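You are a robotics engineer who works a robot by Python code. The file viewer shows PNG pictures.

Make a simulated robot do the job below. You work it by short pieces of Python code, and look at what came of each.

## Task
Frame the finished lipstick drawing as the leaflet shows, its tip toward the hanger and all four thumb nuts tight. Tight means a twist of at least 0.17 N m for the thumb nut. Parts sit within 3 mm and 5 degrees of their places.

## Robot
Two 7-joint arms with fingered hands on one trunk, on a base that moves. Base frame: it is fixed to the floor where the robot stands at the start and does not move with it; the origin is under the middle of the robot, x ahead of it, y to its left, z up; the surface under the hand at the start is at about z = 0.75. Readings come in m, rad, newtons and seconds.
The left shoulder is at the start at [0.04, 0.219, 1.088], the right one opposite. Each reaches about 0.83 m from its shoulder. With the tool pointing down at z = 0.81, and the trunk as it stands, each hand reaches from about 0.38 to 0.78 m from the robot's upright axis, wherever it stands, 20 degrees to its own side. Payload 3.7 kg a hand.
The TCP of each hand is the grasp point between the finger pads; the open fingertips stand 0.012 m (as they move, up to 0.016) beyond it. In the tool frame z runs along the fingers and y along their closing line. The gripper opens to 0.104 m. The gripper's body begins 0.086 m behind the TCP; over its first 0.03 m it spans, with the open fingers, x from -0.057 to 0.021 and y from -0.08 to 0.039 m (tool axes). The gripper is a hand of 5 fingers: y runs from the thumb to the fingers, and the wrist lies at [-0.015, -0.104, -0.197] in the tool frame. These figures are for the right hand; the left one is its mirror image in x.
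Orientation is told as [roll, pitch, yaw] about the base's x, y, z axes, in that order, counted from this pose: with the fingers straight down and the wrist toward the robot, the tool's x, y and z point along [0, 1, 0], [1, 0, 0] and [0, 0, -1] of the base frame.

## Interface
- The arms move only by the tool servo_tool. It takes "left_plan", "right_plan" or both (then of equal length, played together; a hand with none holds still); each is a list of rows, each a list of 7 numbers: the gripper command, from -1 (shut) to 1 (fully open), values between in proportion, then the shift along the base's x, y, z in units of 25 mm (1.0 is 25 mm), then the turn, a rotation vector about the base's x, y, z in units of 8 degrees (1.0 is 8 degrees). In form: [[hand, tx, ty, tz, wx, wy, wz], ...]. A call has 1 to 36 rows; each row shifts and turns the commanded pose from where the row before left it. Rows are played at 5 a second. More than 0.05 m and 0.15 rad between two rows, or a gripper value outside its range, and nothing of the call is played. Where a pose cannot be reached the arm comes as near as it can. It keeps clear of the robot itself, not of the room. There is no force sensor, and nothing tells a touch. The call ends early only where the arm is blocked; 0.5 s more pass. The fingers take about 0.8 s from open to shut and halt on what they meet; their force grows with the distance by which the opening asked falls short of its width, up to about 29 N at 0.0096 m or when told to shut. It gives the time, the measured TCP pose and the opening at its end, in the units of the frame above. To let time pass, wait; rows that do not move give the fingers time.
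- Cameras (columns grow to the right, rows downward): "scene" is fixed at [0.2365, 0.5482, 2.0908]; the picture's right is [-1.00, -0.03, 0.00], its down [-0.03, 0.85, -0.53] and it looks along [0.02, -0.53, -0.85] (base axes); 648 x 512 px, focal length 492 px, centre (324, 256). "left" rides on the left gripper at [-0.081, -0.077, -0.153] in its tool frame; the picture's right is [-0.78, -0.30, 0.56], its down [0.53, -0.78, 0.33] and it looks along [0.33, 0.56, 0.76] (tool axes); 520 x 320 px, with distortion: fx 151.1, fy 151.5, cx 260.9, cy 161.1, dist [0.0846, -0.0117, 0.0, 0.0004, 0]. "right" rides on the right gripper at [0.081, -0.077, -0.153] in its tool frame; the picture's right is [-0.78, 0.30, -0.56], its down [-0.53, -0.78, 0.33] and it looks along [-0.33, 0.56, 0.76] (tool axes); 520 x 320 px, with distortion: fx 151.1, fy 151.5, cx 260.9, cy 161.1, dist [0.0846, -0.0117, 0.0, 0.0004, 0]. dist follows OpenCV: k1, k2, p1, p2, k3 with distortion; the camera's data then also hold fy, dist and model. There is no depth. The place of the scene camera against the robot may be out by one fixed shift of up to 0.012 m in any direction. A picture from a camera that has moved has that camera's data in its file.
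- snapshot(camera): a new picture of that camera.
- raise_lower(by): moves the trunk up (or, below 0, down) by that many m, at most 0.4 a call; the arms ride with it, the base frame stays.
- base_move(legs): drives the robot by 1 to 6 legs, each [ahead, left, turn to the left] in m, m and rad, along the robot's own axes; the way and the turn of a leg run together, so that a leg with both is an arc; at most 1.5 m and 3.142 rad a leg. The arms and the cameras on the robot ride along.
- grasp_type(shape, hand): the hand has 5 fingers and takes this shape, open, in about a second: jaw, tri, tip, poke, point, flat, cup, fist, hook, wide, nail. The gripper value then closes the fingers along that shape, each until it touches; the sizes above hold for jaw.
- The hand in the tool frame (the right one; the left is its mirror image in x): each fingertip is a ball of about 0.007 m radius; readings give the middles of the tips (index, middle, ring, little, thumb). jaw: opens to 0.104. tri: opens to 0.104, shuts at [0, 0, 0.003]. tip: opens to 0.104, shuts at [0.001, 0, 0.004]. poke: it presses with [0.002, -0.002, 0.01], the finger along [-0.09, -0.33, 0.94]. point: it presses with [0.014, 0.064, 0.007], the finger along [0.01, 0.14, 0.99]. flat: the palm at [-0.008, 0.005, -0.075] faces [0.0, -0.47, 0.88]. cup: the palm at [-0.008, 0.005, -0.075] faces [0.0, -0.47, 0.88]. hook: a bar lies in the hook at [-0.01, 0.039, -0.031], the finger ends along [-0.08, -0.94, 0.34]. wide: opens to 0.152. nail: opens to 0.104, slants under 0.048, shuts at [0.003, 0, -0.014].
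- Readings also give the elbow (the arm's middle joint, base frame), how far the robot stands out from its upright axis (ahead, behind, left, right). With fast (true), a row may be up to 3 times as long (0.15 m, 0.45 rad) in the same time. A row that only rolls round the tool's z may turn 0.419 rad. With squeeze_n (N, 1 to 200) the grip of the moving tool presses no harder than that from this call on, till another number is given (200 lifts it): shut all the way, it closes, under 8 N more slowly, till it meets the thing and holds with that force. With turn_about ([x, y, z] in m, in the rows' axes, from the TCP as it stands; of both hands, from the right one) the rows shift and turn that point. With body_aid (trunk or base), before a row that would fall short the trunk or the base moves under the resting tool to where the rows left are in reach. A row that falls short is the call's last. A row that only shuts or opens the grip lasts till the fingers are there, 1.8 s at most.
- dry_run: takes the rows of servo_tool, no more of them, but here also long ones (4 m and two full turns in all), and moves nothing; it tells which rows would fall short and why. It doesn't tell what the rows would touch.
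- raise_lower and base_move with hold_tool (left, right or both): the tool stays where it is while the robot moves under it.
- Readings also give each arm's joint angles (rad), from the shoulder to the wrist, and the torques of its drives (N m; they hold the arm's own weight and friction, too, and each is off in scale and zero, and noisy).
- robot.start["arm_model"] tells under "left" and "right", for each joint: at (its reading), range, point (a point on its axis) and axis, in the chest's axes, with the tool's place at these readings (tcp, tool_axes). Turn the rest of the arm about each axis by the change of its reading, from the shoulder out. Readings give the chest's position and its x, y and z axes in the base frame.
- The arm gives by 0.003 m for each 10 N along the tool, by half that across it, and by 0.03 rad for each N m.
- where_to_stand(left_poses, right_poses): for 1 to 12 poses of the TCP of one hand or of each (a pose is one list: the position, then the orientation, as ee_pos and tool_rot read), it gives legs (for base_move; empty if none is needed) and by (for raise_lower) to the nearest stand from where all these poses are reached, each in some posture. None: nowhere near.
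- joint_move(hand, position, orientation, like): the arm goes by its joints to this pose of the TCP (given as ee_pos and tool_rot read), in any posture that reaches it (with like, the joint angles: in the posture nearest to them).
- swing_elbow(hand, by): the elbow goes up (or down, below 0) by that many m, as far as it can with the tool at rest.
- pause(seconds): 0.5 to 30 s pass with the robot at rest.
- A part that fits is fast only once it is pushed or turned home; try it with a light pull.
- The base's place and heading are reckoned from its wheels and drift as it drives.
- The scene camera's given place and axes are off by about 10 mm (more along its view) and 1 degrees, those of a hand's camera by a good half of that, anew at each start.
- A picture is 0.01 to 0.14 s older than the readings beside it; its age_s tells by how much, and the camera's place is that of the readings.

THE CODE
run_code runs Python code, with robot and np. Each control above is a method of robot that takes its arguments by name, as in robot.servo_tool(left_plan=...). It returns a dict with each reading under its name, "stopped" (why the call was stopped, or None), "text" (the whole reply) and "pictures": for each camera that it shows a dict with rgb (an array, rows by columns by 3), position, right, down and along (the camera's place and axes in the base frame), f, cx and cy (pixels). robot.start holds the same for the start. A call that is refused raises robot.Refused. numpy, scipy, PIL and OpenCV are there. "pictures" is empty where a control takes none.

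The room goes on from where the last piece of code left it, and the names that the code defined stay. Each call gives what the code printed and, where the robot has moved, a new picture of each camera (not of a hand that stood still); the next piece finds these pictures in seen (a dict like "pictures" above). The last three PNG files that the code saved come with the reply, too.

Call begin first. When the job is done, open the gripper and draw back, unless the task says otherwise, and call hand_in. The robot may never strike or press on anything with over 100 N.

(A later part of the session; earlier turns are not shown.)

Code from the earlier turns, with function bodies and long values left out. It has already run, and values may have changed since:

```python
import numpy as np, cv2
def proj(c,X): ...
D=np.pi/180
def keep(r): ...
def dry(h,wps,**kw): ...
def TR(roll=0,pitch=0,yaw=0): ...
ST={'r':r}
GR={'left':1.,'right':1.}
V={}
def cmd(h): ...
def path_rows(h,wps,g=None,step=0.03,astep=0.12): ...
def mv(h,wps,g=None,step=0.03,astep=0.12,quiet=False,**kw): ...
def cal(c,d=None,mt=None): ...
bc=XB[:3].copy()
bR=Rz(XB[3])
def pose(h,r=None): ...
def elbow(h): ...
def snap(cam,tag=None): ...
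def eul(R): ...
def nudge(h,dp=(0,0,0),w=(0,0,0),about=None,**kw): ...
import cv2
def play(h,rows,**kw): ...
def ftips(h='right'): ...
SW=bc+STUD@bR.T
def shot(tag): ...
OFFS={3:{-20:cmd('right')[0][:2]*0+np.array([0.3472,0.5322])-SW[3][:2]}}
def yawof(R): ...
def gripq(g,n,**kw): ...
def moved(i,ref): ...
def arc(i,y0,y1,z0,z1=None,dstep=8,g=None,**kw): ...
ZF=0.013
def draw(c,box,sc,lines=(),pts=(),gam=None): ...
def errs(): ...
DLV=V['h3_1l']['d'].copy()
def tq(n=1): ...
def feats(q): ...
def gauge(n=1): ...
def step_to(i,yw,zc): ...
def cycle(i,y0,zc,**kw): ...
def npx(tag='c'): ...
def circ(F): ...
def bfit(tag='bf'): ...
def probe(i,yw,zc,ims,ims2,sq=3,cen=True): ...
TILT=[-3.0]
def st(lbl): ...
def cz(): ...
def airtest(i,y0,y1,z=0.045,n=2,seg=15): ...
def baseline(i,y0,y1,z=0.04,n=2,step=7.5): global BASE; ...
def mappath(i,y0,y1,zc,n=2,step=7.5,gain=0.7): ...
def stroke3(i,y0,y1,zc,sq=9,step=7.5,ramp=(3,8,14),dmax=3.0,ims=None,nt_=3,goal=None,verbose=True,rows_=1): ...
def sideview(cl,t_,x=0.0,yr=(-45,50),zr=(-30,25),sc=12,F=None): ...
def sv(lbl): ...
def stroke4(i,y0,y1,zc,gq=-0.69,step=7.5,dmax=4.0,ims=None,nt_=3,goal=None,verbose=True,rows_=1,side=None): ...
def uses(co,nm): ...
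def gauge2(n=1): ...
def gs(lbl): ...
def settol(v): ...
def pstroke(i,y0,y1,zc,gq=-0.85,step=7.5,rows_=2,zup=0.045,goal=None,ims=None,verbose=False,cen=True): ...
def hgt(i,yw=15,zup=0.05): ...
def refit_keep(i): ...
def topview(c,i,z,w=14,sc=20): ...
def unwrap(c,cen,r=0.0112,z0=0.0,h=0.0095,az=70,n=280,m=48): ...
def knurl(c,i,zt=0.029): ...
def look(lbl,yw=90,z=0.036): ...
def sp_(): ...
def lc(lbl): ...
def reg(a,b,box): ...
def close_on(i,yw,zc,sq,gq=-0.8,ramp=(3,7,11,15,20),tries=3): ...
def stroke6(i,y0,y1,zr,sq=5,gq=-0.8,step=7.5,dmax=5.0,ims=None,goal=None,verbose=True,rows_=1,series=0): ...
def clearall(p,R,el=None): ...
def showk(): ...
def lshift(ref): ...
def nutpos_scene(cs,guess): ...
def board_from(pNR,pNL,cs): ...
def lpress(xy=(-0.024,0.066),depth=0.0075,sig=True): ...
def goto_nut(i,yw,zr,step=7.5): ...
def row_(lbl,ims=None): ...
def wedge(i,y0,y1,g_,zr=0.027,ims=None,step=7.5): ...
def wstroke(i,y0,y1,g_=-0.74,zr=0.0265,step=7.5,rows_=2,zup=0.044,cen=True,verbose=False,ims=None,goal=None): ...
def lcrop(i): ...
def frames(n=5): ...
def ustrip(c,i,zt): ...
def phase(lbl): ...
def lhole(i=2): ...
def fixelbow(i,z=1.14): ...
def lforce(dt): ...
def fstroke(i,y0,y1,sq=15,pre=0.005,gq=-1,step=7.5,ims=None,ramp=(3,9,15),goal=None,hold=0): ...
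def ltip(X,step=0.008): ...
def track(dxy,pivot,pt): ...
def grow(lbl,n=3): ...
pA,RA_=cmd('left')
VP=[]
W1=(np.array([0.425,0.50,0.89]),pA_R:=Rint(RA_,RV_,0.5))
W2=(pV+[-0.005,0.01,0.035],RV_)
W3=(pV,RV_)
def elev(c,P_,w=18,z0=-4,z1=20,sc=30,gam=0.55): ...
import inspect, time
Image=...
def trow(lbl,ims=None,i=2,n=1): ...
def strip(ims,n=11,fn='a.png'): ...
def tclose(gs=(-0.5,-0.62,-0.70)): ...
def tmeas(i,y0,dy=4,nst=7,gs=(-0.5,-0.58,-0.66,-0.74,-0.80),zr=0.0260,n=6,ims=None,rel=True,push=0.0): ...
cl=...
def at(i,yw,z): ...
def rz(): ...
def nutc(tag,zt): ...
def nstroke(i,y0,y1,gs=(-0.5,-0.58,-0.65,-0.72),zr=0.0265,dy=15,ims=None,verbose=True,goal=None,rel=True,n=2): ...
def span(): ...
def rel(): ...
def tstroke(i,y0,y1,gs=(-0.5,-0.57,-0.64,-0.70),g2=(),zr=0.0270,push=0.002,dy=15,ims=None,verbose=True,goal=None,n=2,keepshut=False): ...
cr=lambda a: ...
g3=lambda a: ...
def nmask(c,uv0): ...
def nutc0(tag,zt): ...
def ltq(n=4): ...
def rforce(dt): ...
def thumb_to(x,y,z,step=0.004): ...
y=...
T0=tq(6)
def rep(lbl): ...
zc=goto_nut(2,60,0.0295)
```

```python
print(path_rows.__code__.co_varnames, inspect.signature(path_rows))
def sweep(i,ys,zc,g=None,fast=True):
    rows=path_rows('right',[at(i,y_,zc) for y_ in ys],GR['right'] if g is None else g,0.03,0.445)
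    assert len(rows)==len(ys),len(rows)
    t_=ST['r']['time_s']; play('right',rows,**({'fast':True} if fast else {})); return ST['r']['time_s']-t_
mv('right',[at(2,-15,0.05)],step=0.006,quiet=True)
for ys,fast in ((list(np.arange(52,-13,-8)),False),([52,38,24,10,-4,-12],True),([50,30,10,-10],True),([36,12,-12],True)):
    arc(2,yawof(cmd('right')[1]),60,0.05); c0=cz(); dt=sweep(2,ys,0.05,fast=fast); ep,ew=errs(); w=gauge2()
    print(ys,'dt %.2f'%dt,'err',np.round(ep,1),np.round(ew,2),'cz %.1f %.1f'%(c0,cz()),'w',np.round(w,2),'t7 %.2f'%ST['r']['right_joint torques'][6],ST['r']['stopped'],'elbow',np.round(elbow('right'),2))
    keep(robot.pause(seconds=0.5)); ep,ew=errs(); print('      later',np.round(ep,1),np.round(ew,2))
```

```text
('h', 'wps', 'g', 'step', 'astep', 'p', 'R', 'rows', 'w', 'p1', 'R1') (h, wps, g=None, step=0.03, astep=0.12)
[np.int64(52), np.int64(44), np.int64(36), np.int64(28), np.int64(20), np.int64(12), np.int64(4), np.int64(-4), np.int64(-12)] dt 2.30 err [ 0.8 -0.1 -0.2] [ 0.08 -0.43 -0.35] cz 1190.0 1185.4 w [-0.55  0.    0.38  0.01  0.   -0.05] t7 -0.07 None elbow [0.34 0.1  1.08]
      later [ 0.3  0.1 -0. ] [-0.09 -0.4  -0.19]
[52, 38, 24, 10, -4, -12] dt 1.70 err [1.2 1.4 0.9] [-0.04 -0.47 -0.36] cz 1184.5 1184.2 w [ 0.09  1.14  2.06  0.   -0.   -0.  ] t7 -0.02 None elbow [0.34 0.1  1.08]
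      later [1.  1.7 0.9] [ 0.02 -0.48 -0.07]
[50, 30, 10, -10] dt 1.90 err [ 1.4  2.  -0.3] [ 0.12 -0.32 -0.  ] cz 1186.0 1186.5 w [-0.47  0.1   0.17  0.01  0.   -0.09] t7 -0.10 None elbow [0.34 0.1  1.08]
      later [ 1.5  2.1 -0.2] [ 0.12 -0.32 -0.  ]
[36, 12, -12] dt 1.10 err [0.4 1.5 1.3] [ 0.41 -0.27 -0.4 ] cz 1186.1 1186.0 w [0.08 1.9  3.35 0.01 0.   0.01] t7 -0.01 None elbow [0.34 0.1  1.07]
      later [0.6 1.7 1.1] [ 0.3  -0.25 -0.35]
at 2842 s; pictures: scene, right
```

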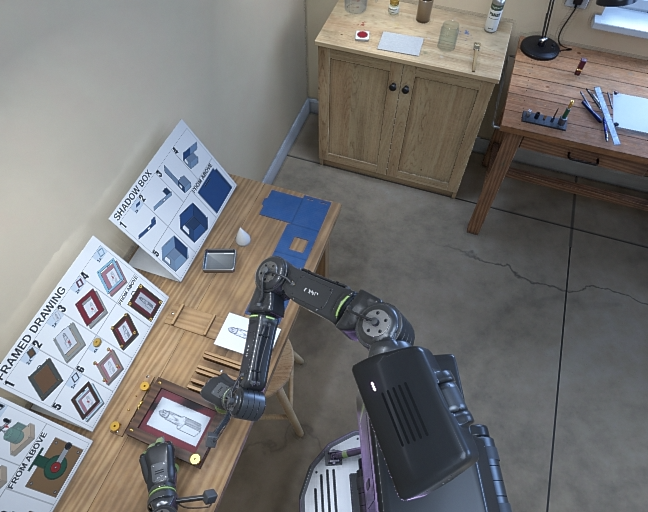

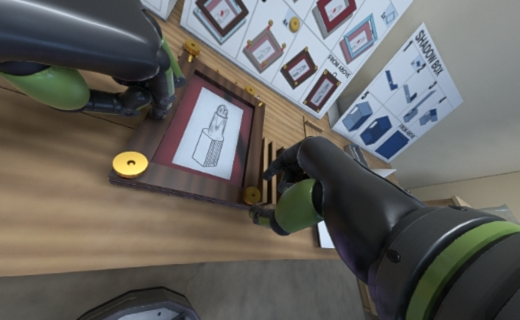

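```python
QL=[]
def qstroke(i,y0,ys,gs=(-0.5,-0.62,-0.70),zr=0.0265,push=0.001,fast=True,ims=None,tail=2,verbose=True):
    t_0=ST['r']['time_s']
    if GR['right']<-0.45: rel()
    zc=goto_nut(i,y0,zr); shot('ref'); n0=npx()[0]; gripq(-0.42,1); why='end'; out=[]
    def line(lbl):
        w=gauge2(); t_=np.array(ST['r']['right_joint torques']); F=ftips()*1000; n1=npx()[0]; ep,ew=errs()
        out.append('    %-6s t %.1f nut %s span %.1f read %.1f ye %.2f t567 %s Mz %.2f F %s bend %.1f tips %s'%(lbl,ST['r']['time_s']-t_0,np.round(n1,1),F[0,1]-F[4,1],rz()*1000,ew[2],np.round(t_[4:],2),w[5],np.round(w[:3],0),F[0,0]-F[4,0],np.round(F[[0,4]],1).tolist()))
        if ims is not None: ims.append(draw(cal('c'),(238,162,292,218),4))
        return n1,w[5],F[0,0]-F[4,0],ew[2]
    tclose(gs); n1=line('shut')[0]; res=None
    if rz()>0.030 or np.hypot(*(n1-n0))>4 or ST['r']['stopped'] or span()<22: why='badgrip'
    else:
        sweep(i,ys,zc-push,fast=fast); res=line('end')
        if rz()>0.031 or np.hypot(*(res[0]-n0))>5 or ST['r']['stopped']: why='drift'
        else:
            for k in range(tail): keep(robot.pause(seconds=0.5)); line('rest')
    rel(); d_,q_=moved(i,'refl'); QL.append((i,y0,list(ys),gs,why,res))
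    print(why,'moved %.1f %.2f'%(d_,q_),'elbow z %.2f'%elbow('right')[2],'%.0f s'%(ST['r']['time_s']-t_0))
    print('\n'.join(out if verbose else out[:2]))
    return why,res,(d_ if q_>0.6 else 99)
fixelbow(2); ims=[]
qstroke(2,60,list(np.arange(52,-13,-8)),fast=False,ims=ims); strip(ims)
```

```text
elbow [0.349 0.067 1.14 ] err [0.6 2.  0.8] [ 1.39  0.88 -2.    2.14  0.41 -1.28  1.85] 1185.7
end moved 0.6 0.99 elbow z 1.07 14 s
    shut   t 8.0 nut [0.7 2.4] span 31.8 read 26.7 ye -0.21 t567 [-0.32  0.53  0.02] Mz 0.00 F [ 1. -2. -2.] bend 1.2 tips [[1.1, 15.9, 4.4], [-0.1, -15.9, 3.2]]
    end    t 10.3 nut [0.8 2.9] span 31.9 read 26.0 ye -0.52 t567 [ 0.   -1.12 -0.17] Mz 0.02 F [-5. -0.  1.] bend 0.0 tips [[0.7, 15.0, 3.5], [0.7, -16.9, 2.2]]
    rest   t 10.8 nut [1.  2.9] span 32.7 read 26.1 ye -0.52 t567 [ 0.01 -0.77 -0.16] Mz -0.00 F [-4. -1.  1.] bend 0.6 tips [[1.0, 16.7, 4.6], [0.4, -16.0, 2.3]]
    rest   t 11.3 nut [1.2 2.8] span 31.9 read 25.9 ye -0.63 t567 [-0.2  -0.89 -0.16] Mz -0.03 F [-3.  1.  3.] bend -0.3 tips [[0.1, 15.9, 2.9], [0.4, -16.0, 2.3]]
at 2859 s; pictures: scene, right, a.png
```

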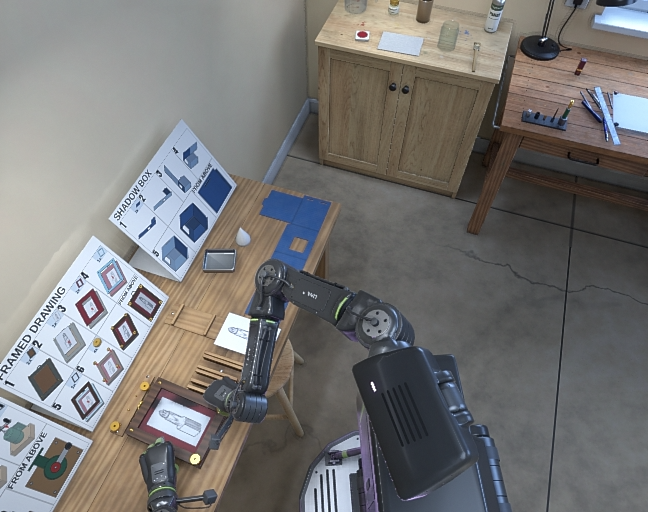

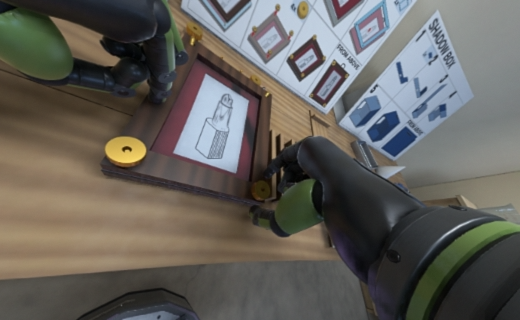

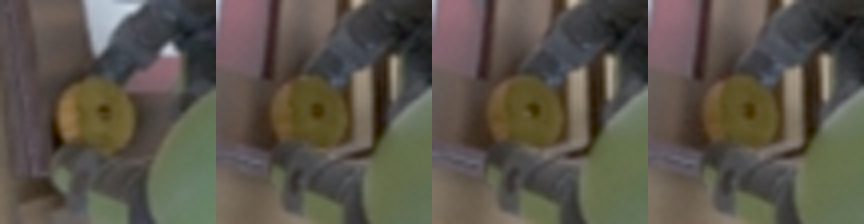

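```python
ims=[]
for k in range(5):
    if elbow('right')[2]<1.03: fixelbow(2)
    why,res,d_=qstroke(2,60,[52,40,28,16,2,-12],ims=ims,tail=1)
    if why!='end' or d_>3 or res[2]>5: break
strip(ims,6)
```

```text
badgrip moved 0.3 1.00 elbow z 1.14 12 s
    shut   t 10.0 nut [4.5 1.4] span 27.3 read 24.8 ye -0.28 t567 [0.1  1.38 0.27] Mz 0.10 F [ 5. -1.  0.] bend 2.5 tips [[0.8, 14.9, 3.0], [-1.7, -12.4, 2.0]]
at 2871 s; pictures: scene, right, a.png
```

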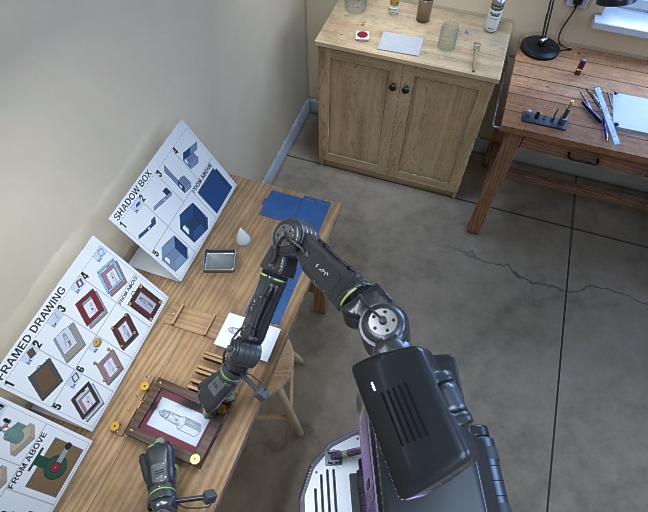

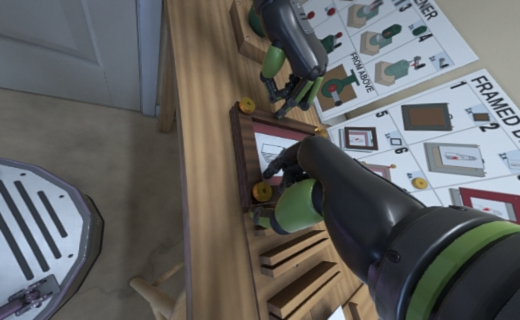

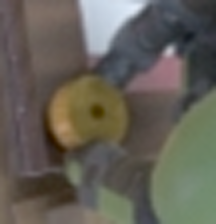

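```python
def qstroke(i,y0,ys,sq=10,g_=-0.72,zr=0.0265,push=0.001,fast=True,ims=None,tail=1,verbose=True,pre=-0.45):
    t_0=ST['r']['time_s']
    if GR['right']<-0.45: rel()
    zc=goto_nut(i,y0,zr); shot('ref'); n0=npx()[0]; gripq(pre,1,squeeze_n=sq); why='end'; out=[]
    def line(lbl):
        w=gauge2(); t_=np.array(ST['r']['right_joint torques']); F=ftips()*1000; n1=npx()[0]; ep,ew=errs()
        out.append('    %-4s t %.1f nut %s span %.1f open %.1f read %.1f ye %.2f t567 %s Mz %.2f F %s bend %.1f tips %s'%(lbl,ST['r']['time_s']-t_0,np.round(n1,1),F[0,1]-F[4,1],1000*ST['r']['right_opening'],rz()*1000,ew[2],np.round(t_[4:],2),w[5],np.round(w[:3],0),F[0,0]-F[4,0],np.round(F[[0,4]],1).tolist()))
        if ims is not None: ims.append(draw(cal('c'),(238,162,292,218),4))
        return n1,w[5],F[0,0]-F[4,0],ew[2]
    n1=line('pre')[0]; assert np.hypot(*(n1-n0))<3
    rows=[[g_,0,0,0,0,0,0]]+[list(r_) for r_ in path_rows('right',[at(i,y_,zc-push) for y_ in ys],g_,0.03,0.445)]; assert len(rows)==len(ys)+1
    play('right',rows,squeeze_n=sq,**({'fast':True} if fast else {})); GR['right']=g_; res=line('end')
    if rz()>0.031 or np.hypot(*(res[0]-n0))>5.5 or ST['r']['stopped']: why='drift'
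    else:
        for k in range(tail): keep(robot.pause(seconds=0.5)); line('rest')
    gripq(-0.3,1); d_,q_=moved(i,'refl'); QL.append((i,y0,list(ys),sq,why,res))
    print(why,'moved %.1f %.2f'%(d_,q_),'elbow z %.2f'%elbow('right')[2],'%.0f s'%(ST['r']['time_s']-t_0))
    print('\n'.join(out if verbose else out[1:2]))
    return why,res,(d_ if q_>0.6 else 99)
ims=[]
for k in range(4):
    if elbow('right')[2]<1.03: fixelbow(2)
    why,res,d_=qstroke(2,60,[52,40,28,16,2,-12],sq=10,ims=ims)
    if why!='end' or d_>3 or res[2]>5: break
strip(ims,6)
```

```text
end moved 4.5 0.99 elbow z 1.07 8 s
    pre  t 2.9 nut [1. 1.] span 35.6 open 27.2 read 25.4 ye -0.04 t567 [-0.49  0.57  0.09] Mz 0.09 F [-0. -0. -2.] bend 1.5 tips [[1.0, 16.6, 3.3], [-0.5, -19.0, 1.3]]
    end  t 5.4 nut [0.1 2.3] span 31.8 open 20.9 read 27.0 ye -0.35 t567 [-0.91 -0.66  0.03] Mz 0.05 F [-1.  2.  1.] bend 0.6 tips [[0.7, 15.1, 2.9], [0.1, -16.7, 3.5]]
    rest t 5.9 nut [0.  2.4] span 31.8 open 20.9 read 27.0 ye -0.24 t567 [-0.57 -0.51 -0.07] Mz -0.02 F [-1.  2.  2.] bend 0.6 tips [[0.7, 15.1, 2.9], [0.1, -16.7, 3.5]]
at 2879 s; pictures: scene, right, a.png
```

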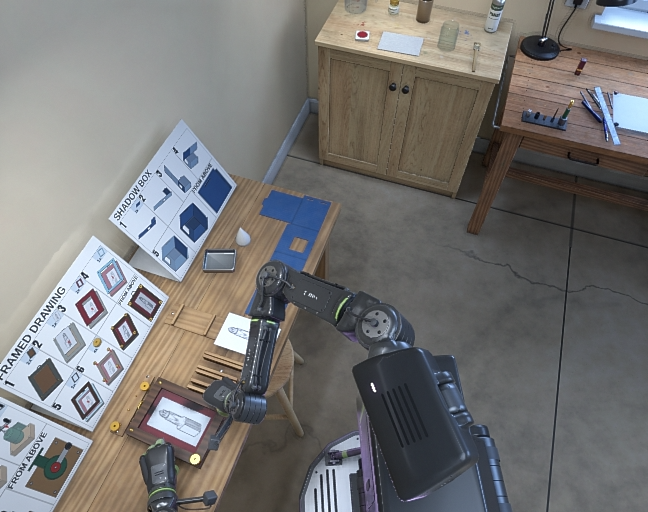

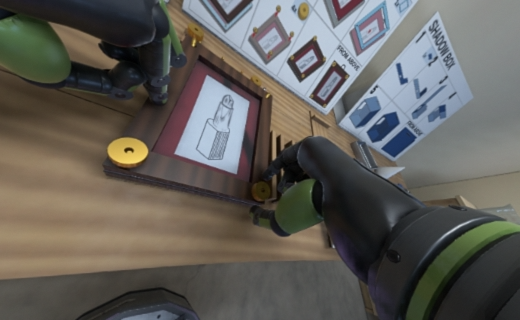

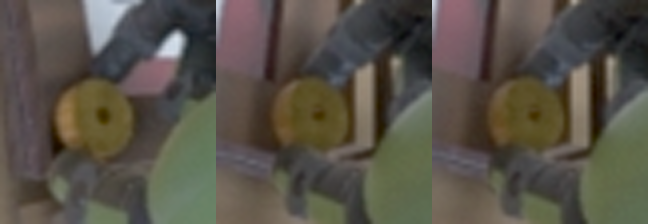

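```python
ims=[]
for k in range(5):
    if elbow('right')[2]<1.03: fixelbow(2)
    why,res,d_=qstroke(2,60,[52,40,28,16,2,-12],sq=10,ims=ims,tail=0)
    if why!='end' or d_>7 or res[2]>5: break
strip(ims,6); print({k:np.round(v*1000,1).tolist() for k,v in OFFS[2].items()})
```

```text
drift moved 6.2 0.99 elbow z 1.06 13 s
    pre  t 8.3 nut [0.2 1. ] span 41.7 open 27.9 read 25.1 ye -0.04 t567 [-0.48  0.33 -0.02] Mz 0.01 F [-1. -2. -3.] bend 0.2 tips [[0.4, 21.2, 3.9], [0.2, -20.5, 3.5]]
    end  t 10.8 nut [14.1 -6.7] span 17.0 open 13.6 read 34.4 ye -0.43 t567 [0.3  1.88 0.18] Mz 0.11 F [ 8.  1. 20.] bend 1.5 tips [[1.4, 7.2, 2.1], [-0.1, -9.8, 1.4]]
{60.0: [-1.0, -2.0], 52.5: [-0.9, -2.3], 45.0: [-0.9, -3.1], 37.5: [-0.9, -4.2], 30.0: [-1.3, -4.4], 22.5: [-1.2, -5.1], 15.0: [-2.1, -4.6], 7.5: [-2.6, -5.3], 0.0: [-2.9, -4.5], -7.5: [-2.3, -4.6], -15.0: [-2.3, -4.1]}
at 2892 s; pictures: scene, a.png
```

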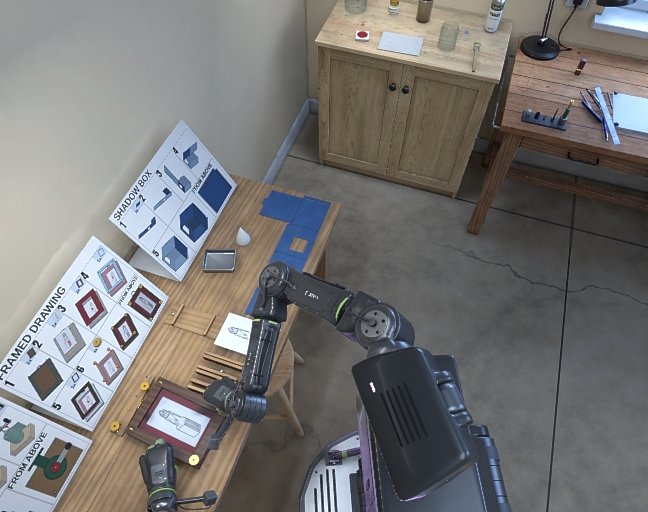

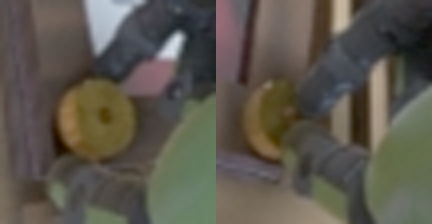

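```python
mv('right',[at(2,-12,0.06)],step=0.006,quiet=True,g=-0.3)
for n in ['W1','W2','W3']:
    p,R=globals()[n]; print(n,np.round(p,3),np.round(eul(R)/D if abs(eul(R)).max()<7 else eul(R),1),'cam',np.round(p+R@[-0.081,-0.077,-0.153],3),'wrist',np.round(p+R@[0.015,-0.104,-0.197],3))
print(VP.keys() if isinstance(VP,dict) else len(VP)); print(pA, cmd('left')[0])
```

```text
W1 [0.425 0.5   0.89 ] [131.8 -22.6  56.1] cam [0.236 0.516 0.9  ] wrist [0.242 0.615 0.945]
W2 [0.431 0.447 0.899] [104.  -35.4  79.6] cam [0.259 0.434 0.822] wrist [0.226 0.529 0.864]
W3 [0.436 0.437 0.864] [104.  -35.4  79.6] cam [0.264 0.424 0.787] wrist [0.231 0.519 0.829]
8
[0.4273 0.5188 0.8286] [0.4636 0.5104 0.7838]
at 2894 s; pictures: scene, right
```

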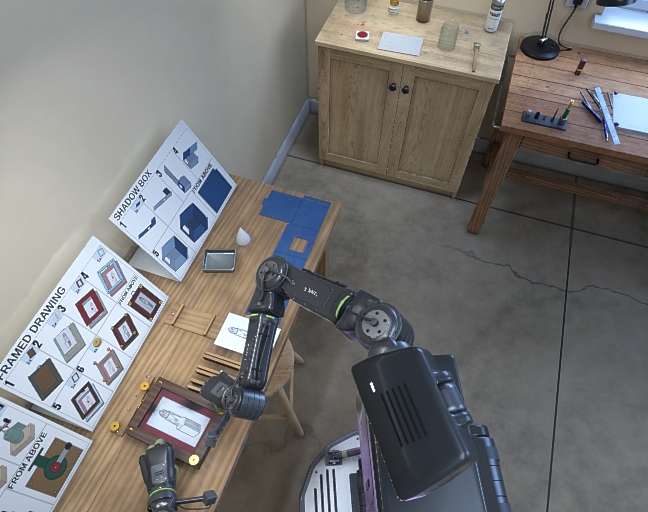

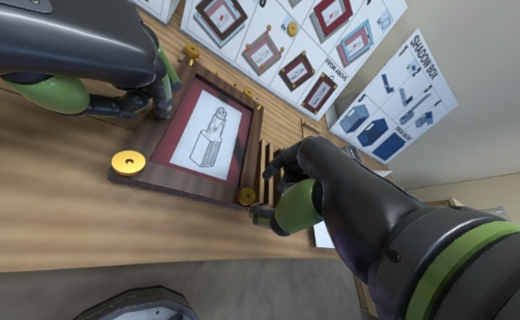

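```python
bfit()
PARK=(np.array([0.39,0.24,0.87]),TR(0,0,30))
mv('right',[at(2,-12,0.10),PARK],step=0.02,astep=0.12,quiet=True,g=-0.3)
nudge('left',(0,0,0.045),step=0.008); PA2=cmd('left')
SHF=np.array([0.040,-0.020,0.0])
wps=[(W1[0]+SHF*[1,0,0],W1[1]),(W2[0]+SHF,W2[1]),(W3[0]+SHF,W3[1])]
print(dry('left',wps))
mv('left',wps[:2],step=0.02,astep=0.1); mv('left',wps[2:],step=0.008)
snap('left','g'); V['g']['d']=DLV.copy(); cl=cal('g')
Image.fromarray(np.asarray(cl['rgb'])).resize((1560,960),Image.LANCZOS).save('/tmp/b.png')
Image.fromarray(elev(cl,SW[2],z0=-6,z1=22)).save('/tmp/a.png')
```

```text
board [490.1 443.3] yaw -0.24 n [30] med 0.11
   studs moved [[0.6, -1.6], [-2.7, -1.6], [-2.7, 3.0], [0.5, 3.0]]
left hand would fall short: row 9, 10 (row 9: the arm would meet the robot's body; short by 0.006 m and 0.035 rad; another posture of the arm reaches the last pose; with body_aid the robot looks for a place from which the rows are in reach)
left fingertips at the last pose, as now bent (base frame): [[0.598, 0.211, 0.86], [0.558, 0.241, 0.873], [0.558, 0.257, 0.882], [0.558, 0.269, 0.888], [0.557, 0.228, 0.864]]
Traceback (most recent call last):
  File "code383", line 8, in <module>
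    mv('left',wps[:2],step=0.02,astep=0.1); mv('left',wps[2:],step=0.008)
    ~~^^^^^^^^^^^^^^^^^^^^^^^^^^^^^^^^^^^^
RuntimeError: left hand would fall short: row 11 (row 11: the arm would meet the robot's body; short by 0.009 m and 0.052 rad; another posture of the arm reaches the last pose; with body_aid the robot looks for a place from which the rows are in reach)
left fingertips at the last pose, as now bent (base frame): [[0.597, 0.222, 0.894], [0.557, 0.253, 0.908], [0.557, 0.269, 0.917], [0.557, 0.28, 0.923], [0.556, 0.239, 0.899]]
at 2899 s; pictures: scene, right, left
```

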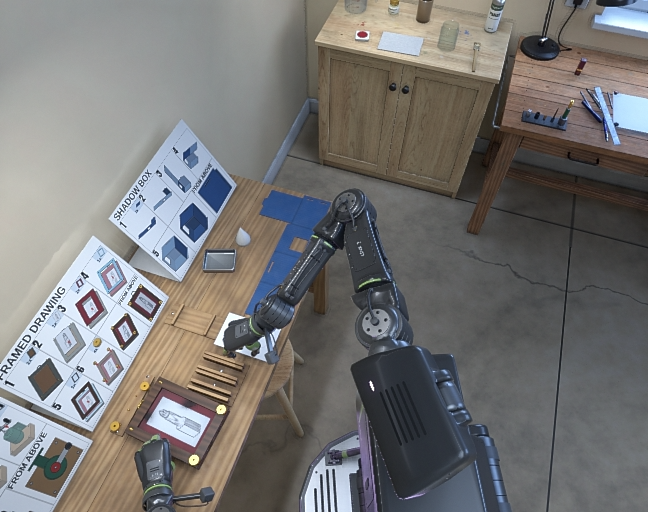

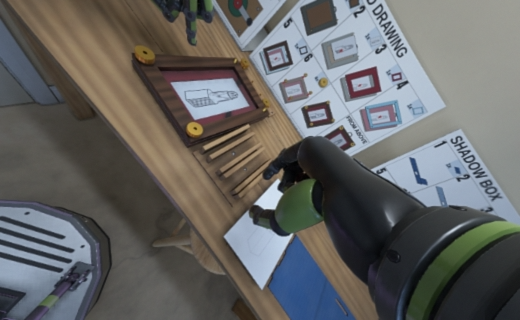

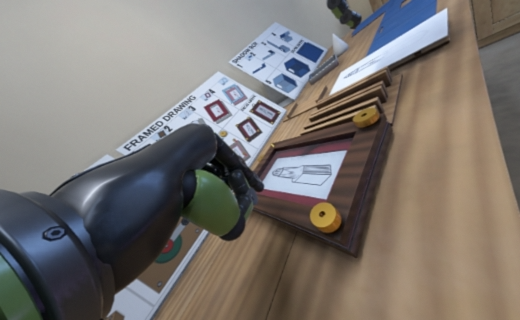

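```python
print(np.round(elbow('left'),3))
for s_ in ((0.045,0,0),(0.045,0.01,0),(0.045,0.02,0),(0.03,0.01,0)):
    SHF=np.array(s_); wps=[(W1[0]+SHF,W1[1]),(W2[0]+SHF,W2[1]),(W3[0]+SHF,W3[1])]; print(s_,str(dry('left',wps))[:160])
```

```text
[0.074 0.738 1.024]
(0.045, 0, 0) left hand would fall short: row 10 (row 10: the arm would meet the robot's body; short by 0.011 m and 0.105 rad; another posture of the arm reaches the last pos
(0.045, 0.01, 0) left hand would fall short: row 10 (row 10: the arm would meet the robot's body; short by 0.009 m and 0.087 rad; another posture of the arm reaches the last pos
(0.045, 0.02, 0) left hand would fall short: row 10 (row 10: the arm would meet the robot's body; short by 0.008 m and 0.07 rad; another posture of the arm reaches the last pose
(0.03, 0.01, 0) left hand would fall short: row 10 (row 10: the arm would meet the robot's body; short by 0.008 m and 0.07 rad; another posture of the arm reaches the last pose
at 2899 s; pictures: scene
```

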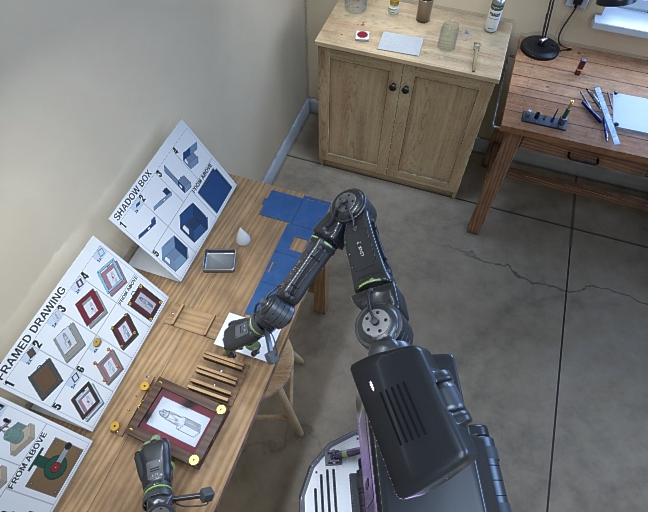

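```python
keep(robot.swing_elbow(hand='left',by=0.06)); print(np.round(elbow('left'),3)); assert elbow('left')[1]<0.86
ok=None
for s_ in ((0.04,-0.02,0),(0.04,0,0),(0.03,0.01,0)):
    SHF=np.array(s_); wps=[(W1[0]+SHF,W1[1]),(W2[0]+SHF,W2[1]),(W3[0]+SHF,W3[1])]; t_=str(dry('left',wps)); print(s_,t_[:160])
    if 'fall short' not in t_: ok=1; break
if ok:
    mv('left',wps[:2],step=0.02,astep=0.1); mv('left',wps[2:],step=0.008); print(elbow('left'))
    snap('left','g'); V['g']['d']=DLV.copy(); cl=cal('g')
    Image.fromarray(np.asarray(cl['rgb'])).resize((1560,960),Image.LANCZOS).save('/tmp/b.png')
    Image.fromarray(elev(cl,SW[2],z0=-6,z1=22)).save('/tmp/a.png')
```

```text
[0.087 0.746 1.061]
(0.04, -0.02, 0) every row is in reach
left fingertips at the last pose, as now bent (base frame): [[0.598, 0.211, 0.86], [0.558, 0.241, 0.873], [0.558, 0.257, 0.882], [0.558, 0
left p [0.4728 0.428  0.8954] rpy [ 70.8 -52.3 -76.5] err [ 1.8  0.8 -3.9 -0.1  0.2  0.3] open 0.0002 q [ 0.71  0.1  -1.41  1.22  1.17  0.62 -1.1 ] t 2903.8
left p [0.4775 0.4169 0.8632] rpy [ 71.3 -52.2 -76.9] err [ 1.5 -0.3 -1.1  0.1 -0.   0.3] open 0.0002 q [ 0.7   0.02 -1.48  1.03  1.1   0.72 -0.99] t 2905.2
[0.0477 0.6533 0.9443]
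at 2905 s; pictures: scene, left, b.png, a.png
```

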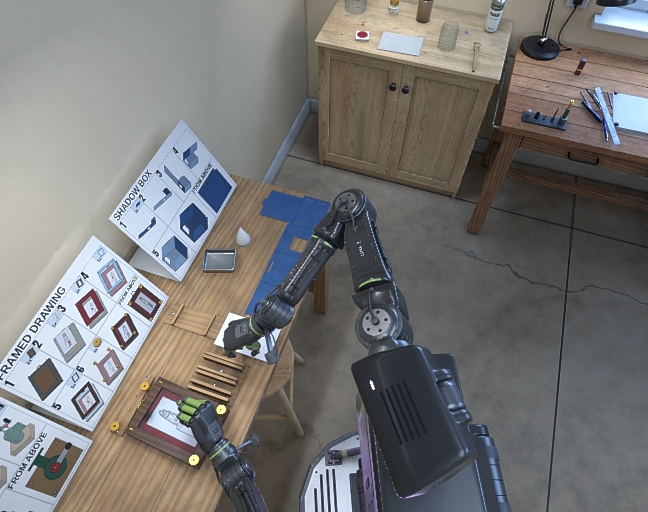

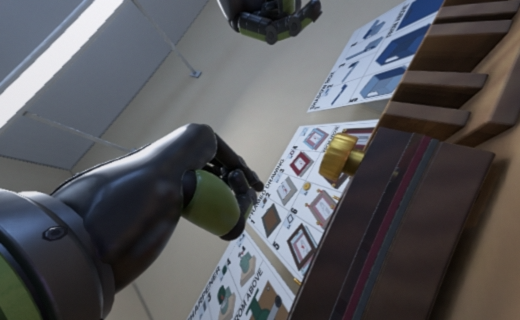

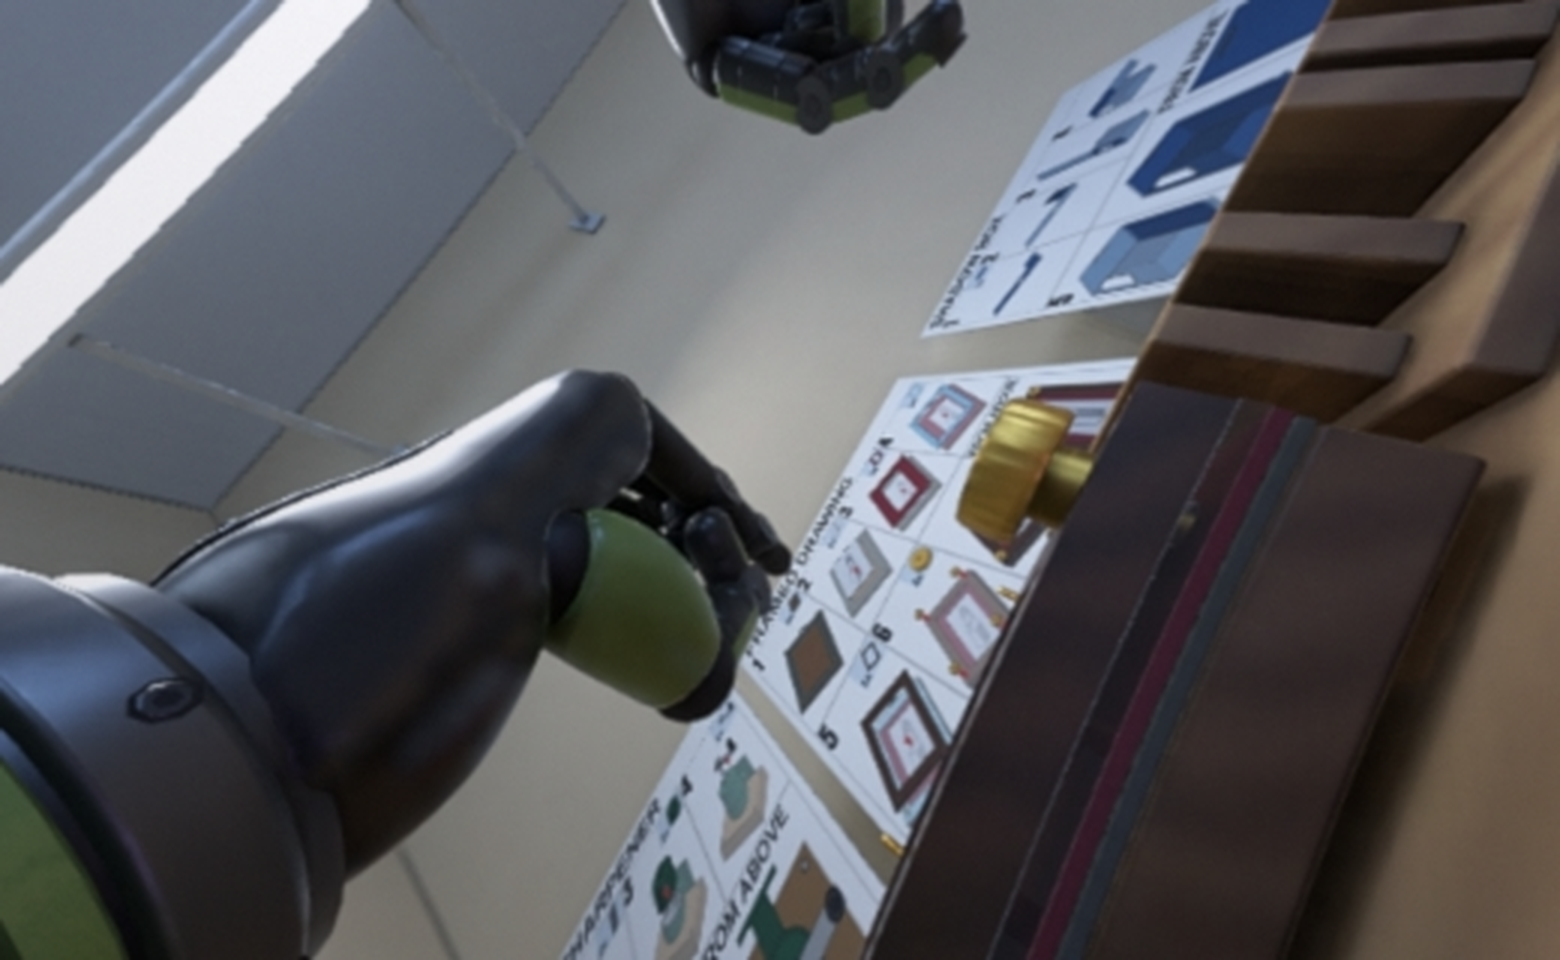

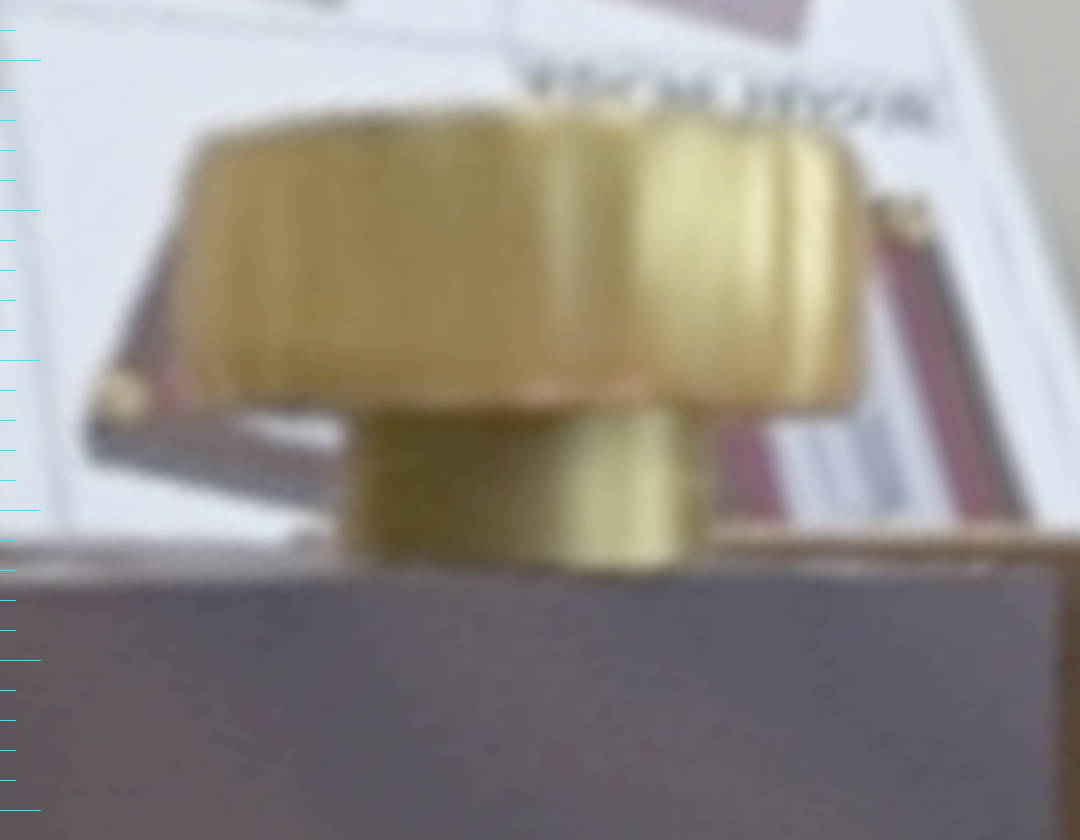

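```python
V['gNR1']=dict(V['g'])
ks=[]
for k in list(V):
    try:
        c=cal(k)
        if c['position'][2]<0.81: ks.append(k); print(k,np.round(c['position'],3))
    except Exception as e: pass
print(V['g'].keys())
```

```text
p1 [0.186 0.619 0.792]
q5l [0.216 0.374 0.763]
q8l [0.22  0.371 0.761]
q9l [0.192 0.369 0.756]
q10l [0.17  0.368 0.756]
q11l [0.12  0.363 0.756]
q12l [0.171 0.367 0.749]
q13l [0.209 0.37  0.748]
q14l [0.225 0.371 0.748]
q15l [0.226 0.372 0.748]
q16l [0.226 0.372 0.76 ]
q17l [0.219 0.365 0.766]
q18l [0.219 0.37  0.771]
q19l [0.225 0.37  0.761]
q20l [0.225 0.37  0.761]
q21l [0.225 0.371 0.779]
x0l [-0.357 -0.834  0.319]
x0 [ 0.144 -0.581  0.55 ]
g [0.314 0.403 0.784]
lo [0.287 0.557 0.78 ]
gNR1 [0.314 0.403 0.784]
dict_keys(['position', 'right', 'down', 'along', 'f', 'cx', 'cy', 'fy', 'dist', 'model', 'age_s', 'rgb', 'cam', 'tp', 'tR', 'cp', 'cR', 'q', 'tips', 'd'])
at 2905 s; pictures: none, as the robot has not moved
```

```python
GV=cmd('left')
mv('left',[(GV[0]+[0,0.135,0],GV[1])],step=0.015)
snap('left','g'); V['g']['d']=DLV.copy(); V['gNL1']=dict(V['g']); print(cal('g')['position'],elbow('left'))
a=elev(cal('gNR1'),SW[2],w=16,z0=-3,z1=21,sc=24); b=elev(cal('gNL1'),SW[3],w=16,z0=-3,z1=21,sc=24)
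Image.fromarray(np.hstack([a,b])).save('/tmp/a.png')
```

```text
left p [0.4751 0.5525 0.8615] rpy [ 71.3 -52.2 -76.9] err [-0.9  0.4 -2.8  0.1 -0.   0.3] open 0.0002 q [ 0.82  0.26 -1.55  1.04  1.02  0.81 -0.7 ] t 2907.4
[0.313  0.5382 0.7828] [0.0339 0.7289 0.9731]
at 2907 s; pictures: scene, left, a.png
```

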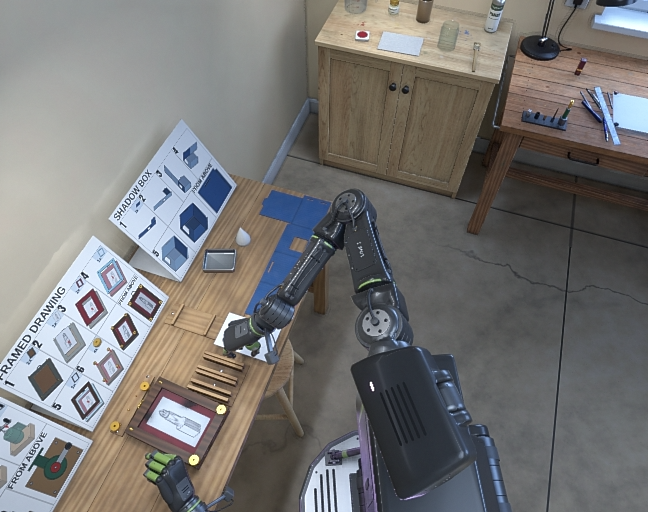

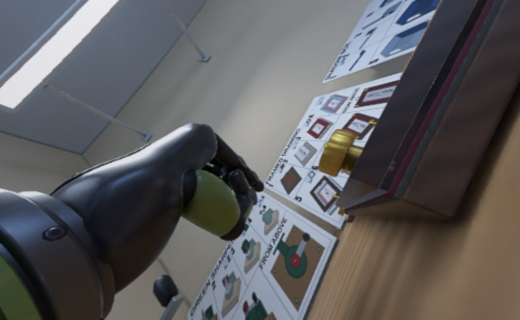

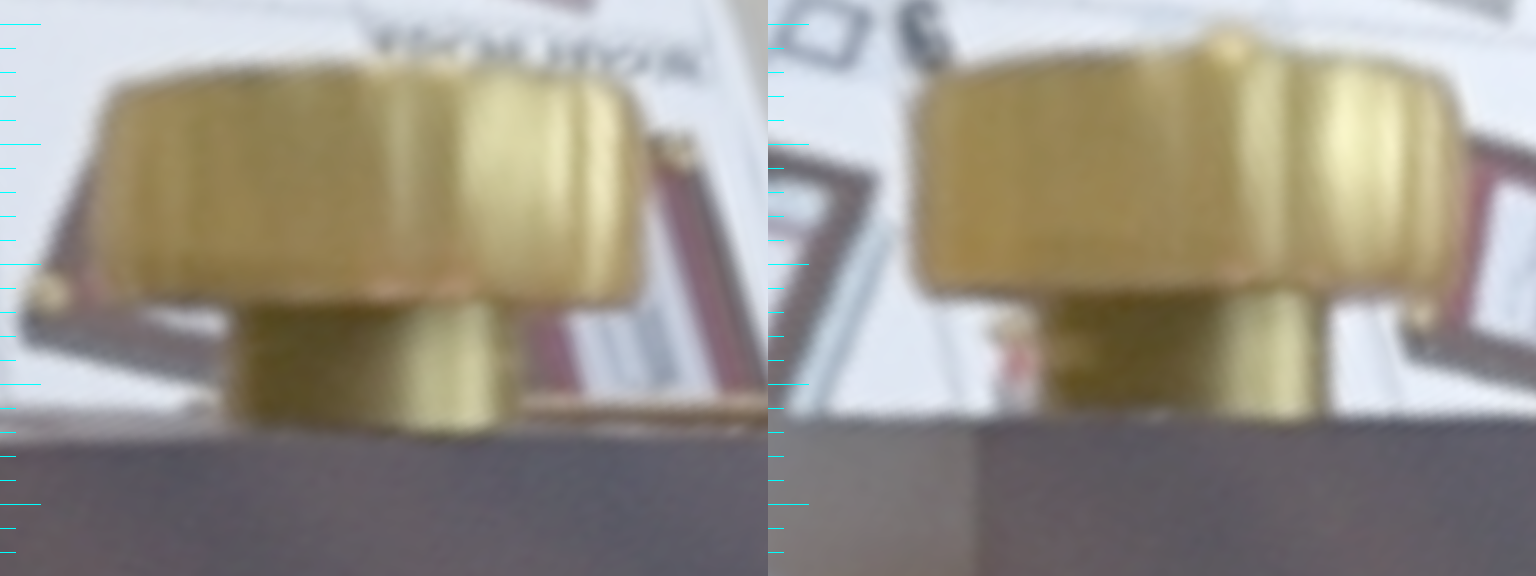

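```python
def gapmeas(tag,i,sc=24,w=18,z1=22,z0=-4):
    c=cal(tag); P_=SW[i]; d=P_-c['position']; d0=np.hypot(*d[:2]); s=np.array([d[1],-d[0],0])/d0
    xx,zz=np.meshgrid(np.arange(-w*sc,w*sc)/sc,np.arange(z1*sc,z0*sc,-1)/sc); X=np.r_[P_[:2],bc[2]+ZF]+np.outer(xx.ravel(),s)/1000+np.outer(zz.ravel(),[0,0,0.001]); uv=proj(c,X).astype(np.float32)
    im=cv2.remap(np.asarray(c['rgb']).astype(np.float32),uv[:,0].reshape(xx.shape),uv[:,1].reshape(xx.shape),cv2.INTER_CUBIC); zs=zz[:,0]; xs=xx[0]
    Y=(im[...,0]-im[...,2])/(im.sum(2)+30); m=(Y>0.13)&(im[...,1]>1.25*im[...,2]); wid=m.sum(1)/sc; rows=np.where(wid>18)[0]; r0,r1=rows[0],rows[-1]; mid=m[(r0+r1)//2-30:(r0+r1)//2+30].mean(0)>0.5; xc=xs[mid].mean(); dia=mid.sum()/sc
    def edge(prof,zg,hw=1.3):
        k=np.abs(zs-zg)<hw; gq=np.abs(np.gradient(prof))*k; gq=np.maximum(gq-0.3*gq.max(),0); z_=(gq*zs).sum()/gq.sum(); k=np.abs(zs-z_)<hw; gq=np.abs(np.gradient(prof))*k; gq=np.maximum(gq-0.3*gq.max(),0); return (gq*zs).sum()/gq.sum()
    zu=edge(im[:,(xs>xc-4.5)&(xs<xc+0.5),0].mean(1),zs[r1]); zt=edge(im[:,(xs>xc-5)&(xs<xc+1),2].mean(1),zu+10.3)
    zf=[edge(im[:,(np.abs(xs-xc-o)<2),2].mean(1),zu-5.6,1.6) for o in (-9.5,9.5)]
    print('   %s dia %.2f xc %.1f top %.2f under %.2f frame %.2f %.2f | under-frame %.2f top-frame %.2f | cam h %.1f'%(tag,dia,xc,zt,zu,zf[0],zf[1],zu-np.mean(zf),zt-np.mean(zf),(c['position'][2]-bc[2]-ZF)*1000-np.mean(zf)))
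    v=np.clip(255*(np.clip(im,0,255)/255)**0.55,0,255).astype(np.uint8); x0=int((xc+w)*sc); y0=int((z1-np.mean(zf))*sc)
    for z_ in (zt,zu,np.mean(zf)): cv2.line(v,(0,int((z1-z_)*sc)),(60,int((z1-z_)*sc)),(255,0,255),1)
    M_=np.float32([[1,0,w*sc-x0],[0,1,(z1-3)*sc-y0]]); return cv2.warpAffine(v,M_,(v.shape[1],v.shape[0]))[:,3*sc:-3*sc]
mv('left',[(GV[0]+[0,0,-0.003],GV[1])],step=0.015); snap('left','g'); V['g']['d']=DLV.copy(); V['gNR2']=dict(V['g'])
Image.fromarray(np.hstack([gapmeas('gNR1',2),gapmeas('gNR2',2),gapmeas('gNL1',3)])).save('/tmp/b.png')
def lback():
    mv('left',[(GV[0]+[0,0,0.035],GV[1]),(W1[0]+[0.04,0,0],W1[1]),PA2],step=0.02,astep=0.1,quiet=True); print('   left elbow',np.round(elbow('left'),3))
lback(); lpress(xy=(-0.024,0.066),depth=0.0105)
```

```text
left p [0.4788 0.4155 0.8585] rpy [ 71.3 -52.2 -76.8] err [ 2.8 -1.7 -2.8  0.1 -0.   0.4] open 0.0002 q [ 0.7   0.01 -1.47  1.    1.07  0.73 -0.97] t 2909.8
   gNR1 dia 22.29 xc -0.8 top 18.38 under 8.47 frame 4.26 4.05 | under-frame 4.32 top-frame 14.23 | cam h 0.4
   gNR2 dia 21.25 xc -0.6 top 20.17 under 10.08 frame 4.89 4.45 | under-frame 5.41 top-frame 15.50 | cam h -4.0
   gNL1 dia 22.58 xc 1.6 top 19.04 under 9.00 frame 3.77 3.82 | under-frame 5.20 top-frame 15.24 | cam h -0.1
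   left elbow [0.127 0.727 1.143]
l1 cmd z 828.8 err [-1.1  2.5 -2.3] tip on board [-29.8  66.6  54.9] tip in tool [-2.9 -0.1  3.2] tq [15.2  0.4  5.8 -1.   0.1  1.   0.1]
[  5.8  -0.6 -34.9]
l2 cmd z 796.9 err [ 1.3  1.5 -3.7] tip on board [-20.5  65.1  22. ] tip in tool [-2.9 -0.1  3.2] tq [14.6 -1.8  5.5 -0.8  0.1  1.1  0.1]
l4 cmd z 783.4 err [0.2 0.6 5. ] tip on board [-22.8  67.2  16.3] tip in tool [-1.6 -0.7  2.9] tq [ 9.5 -0.9  0.4 -0.2 -0.6 -1.5  0. ]
at 2918 s; pictures: scene, left, a.png
```

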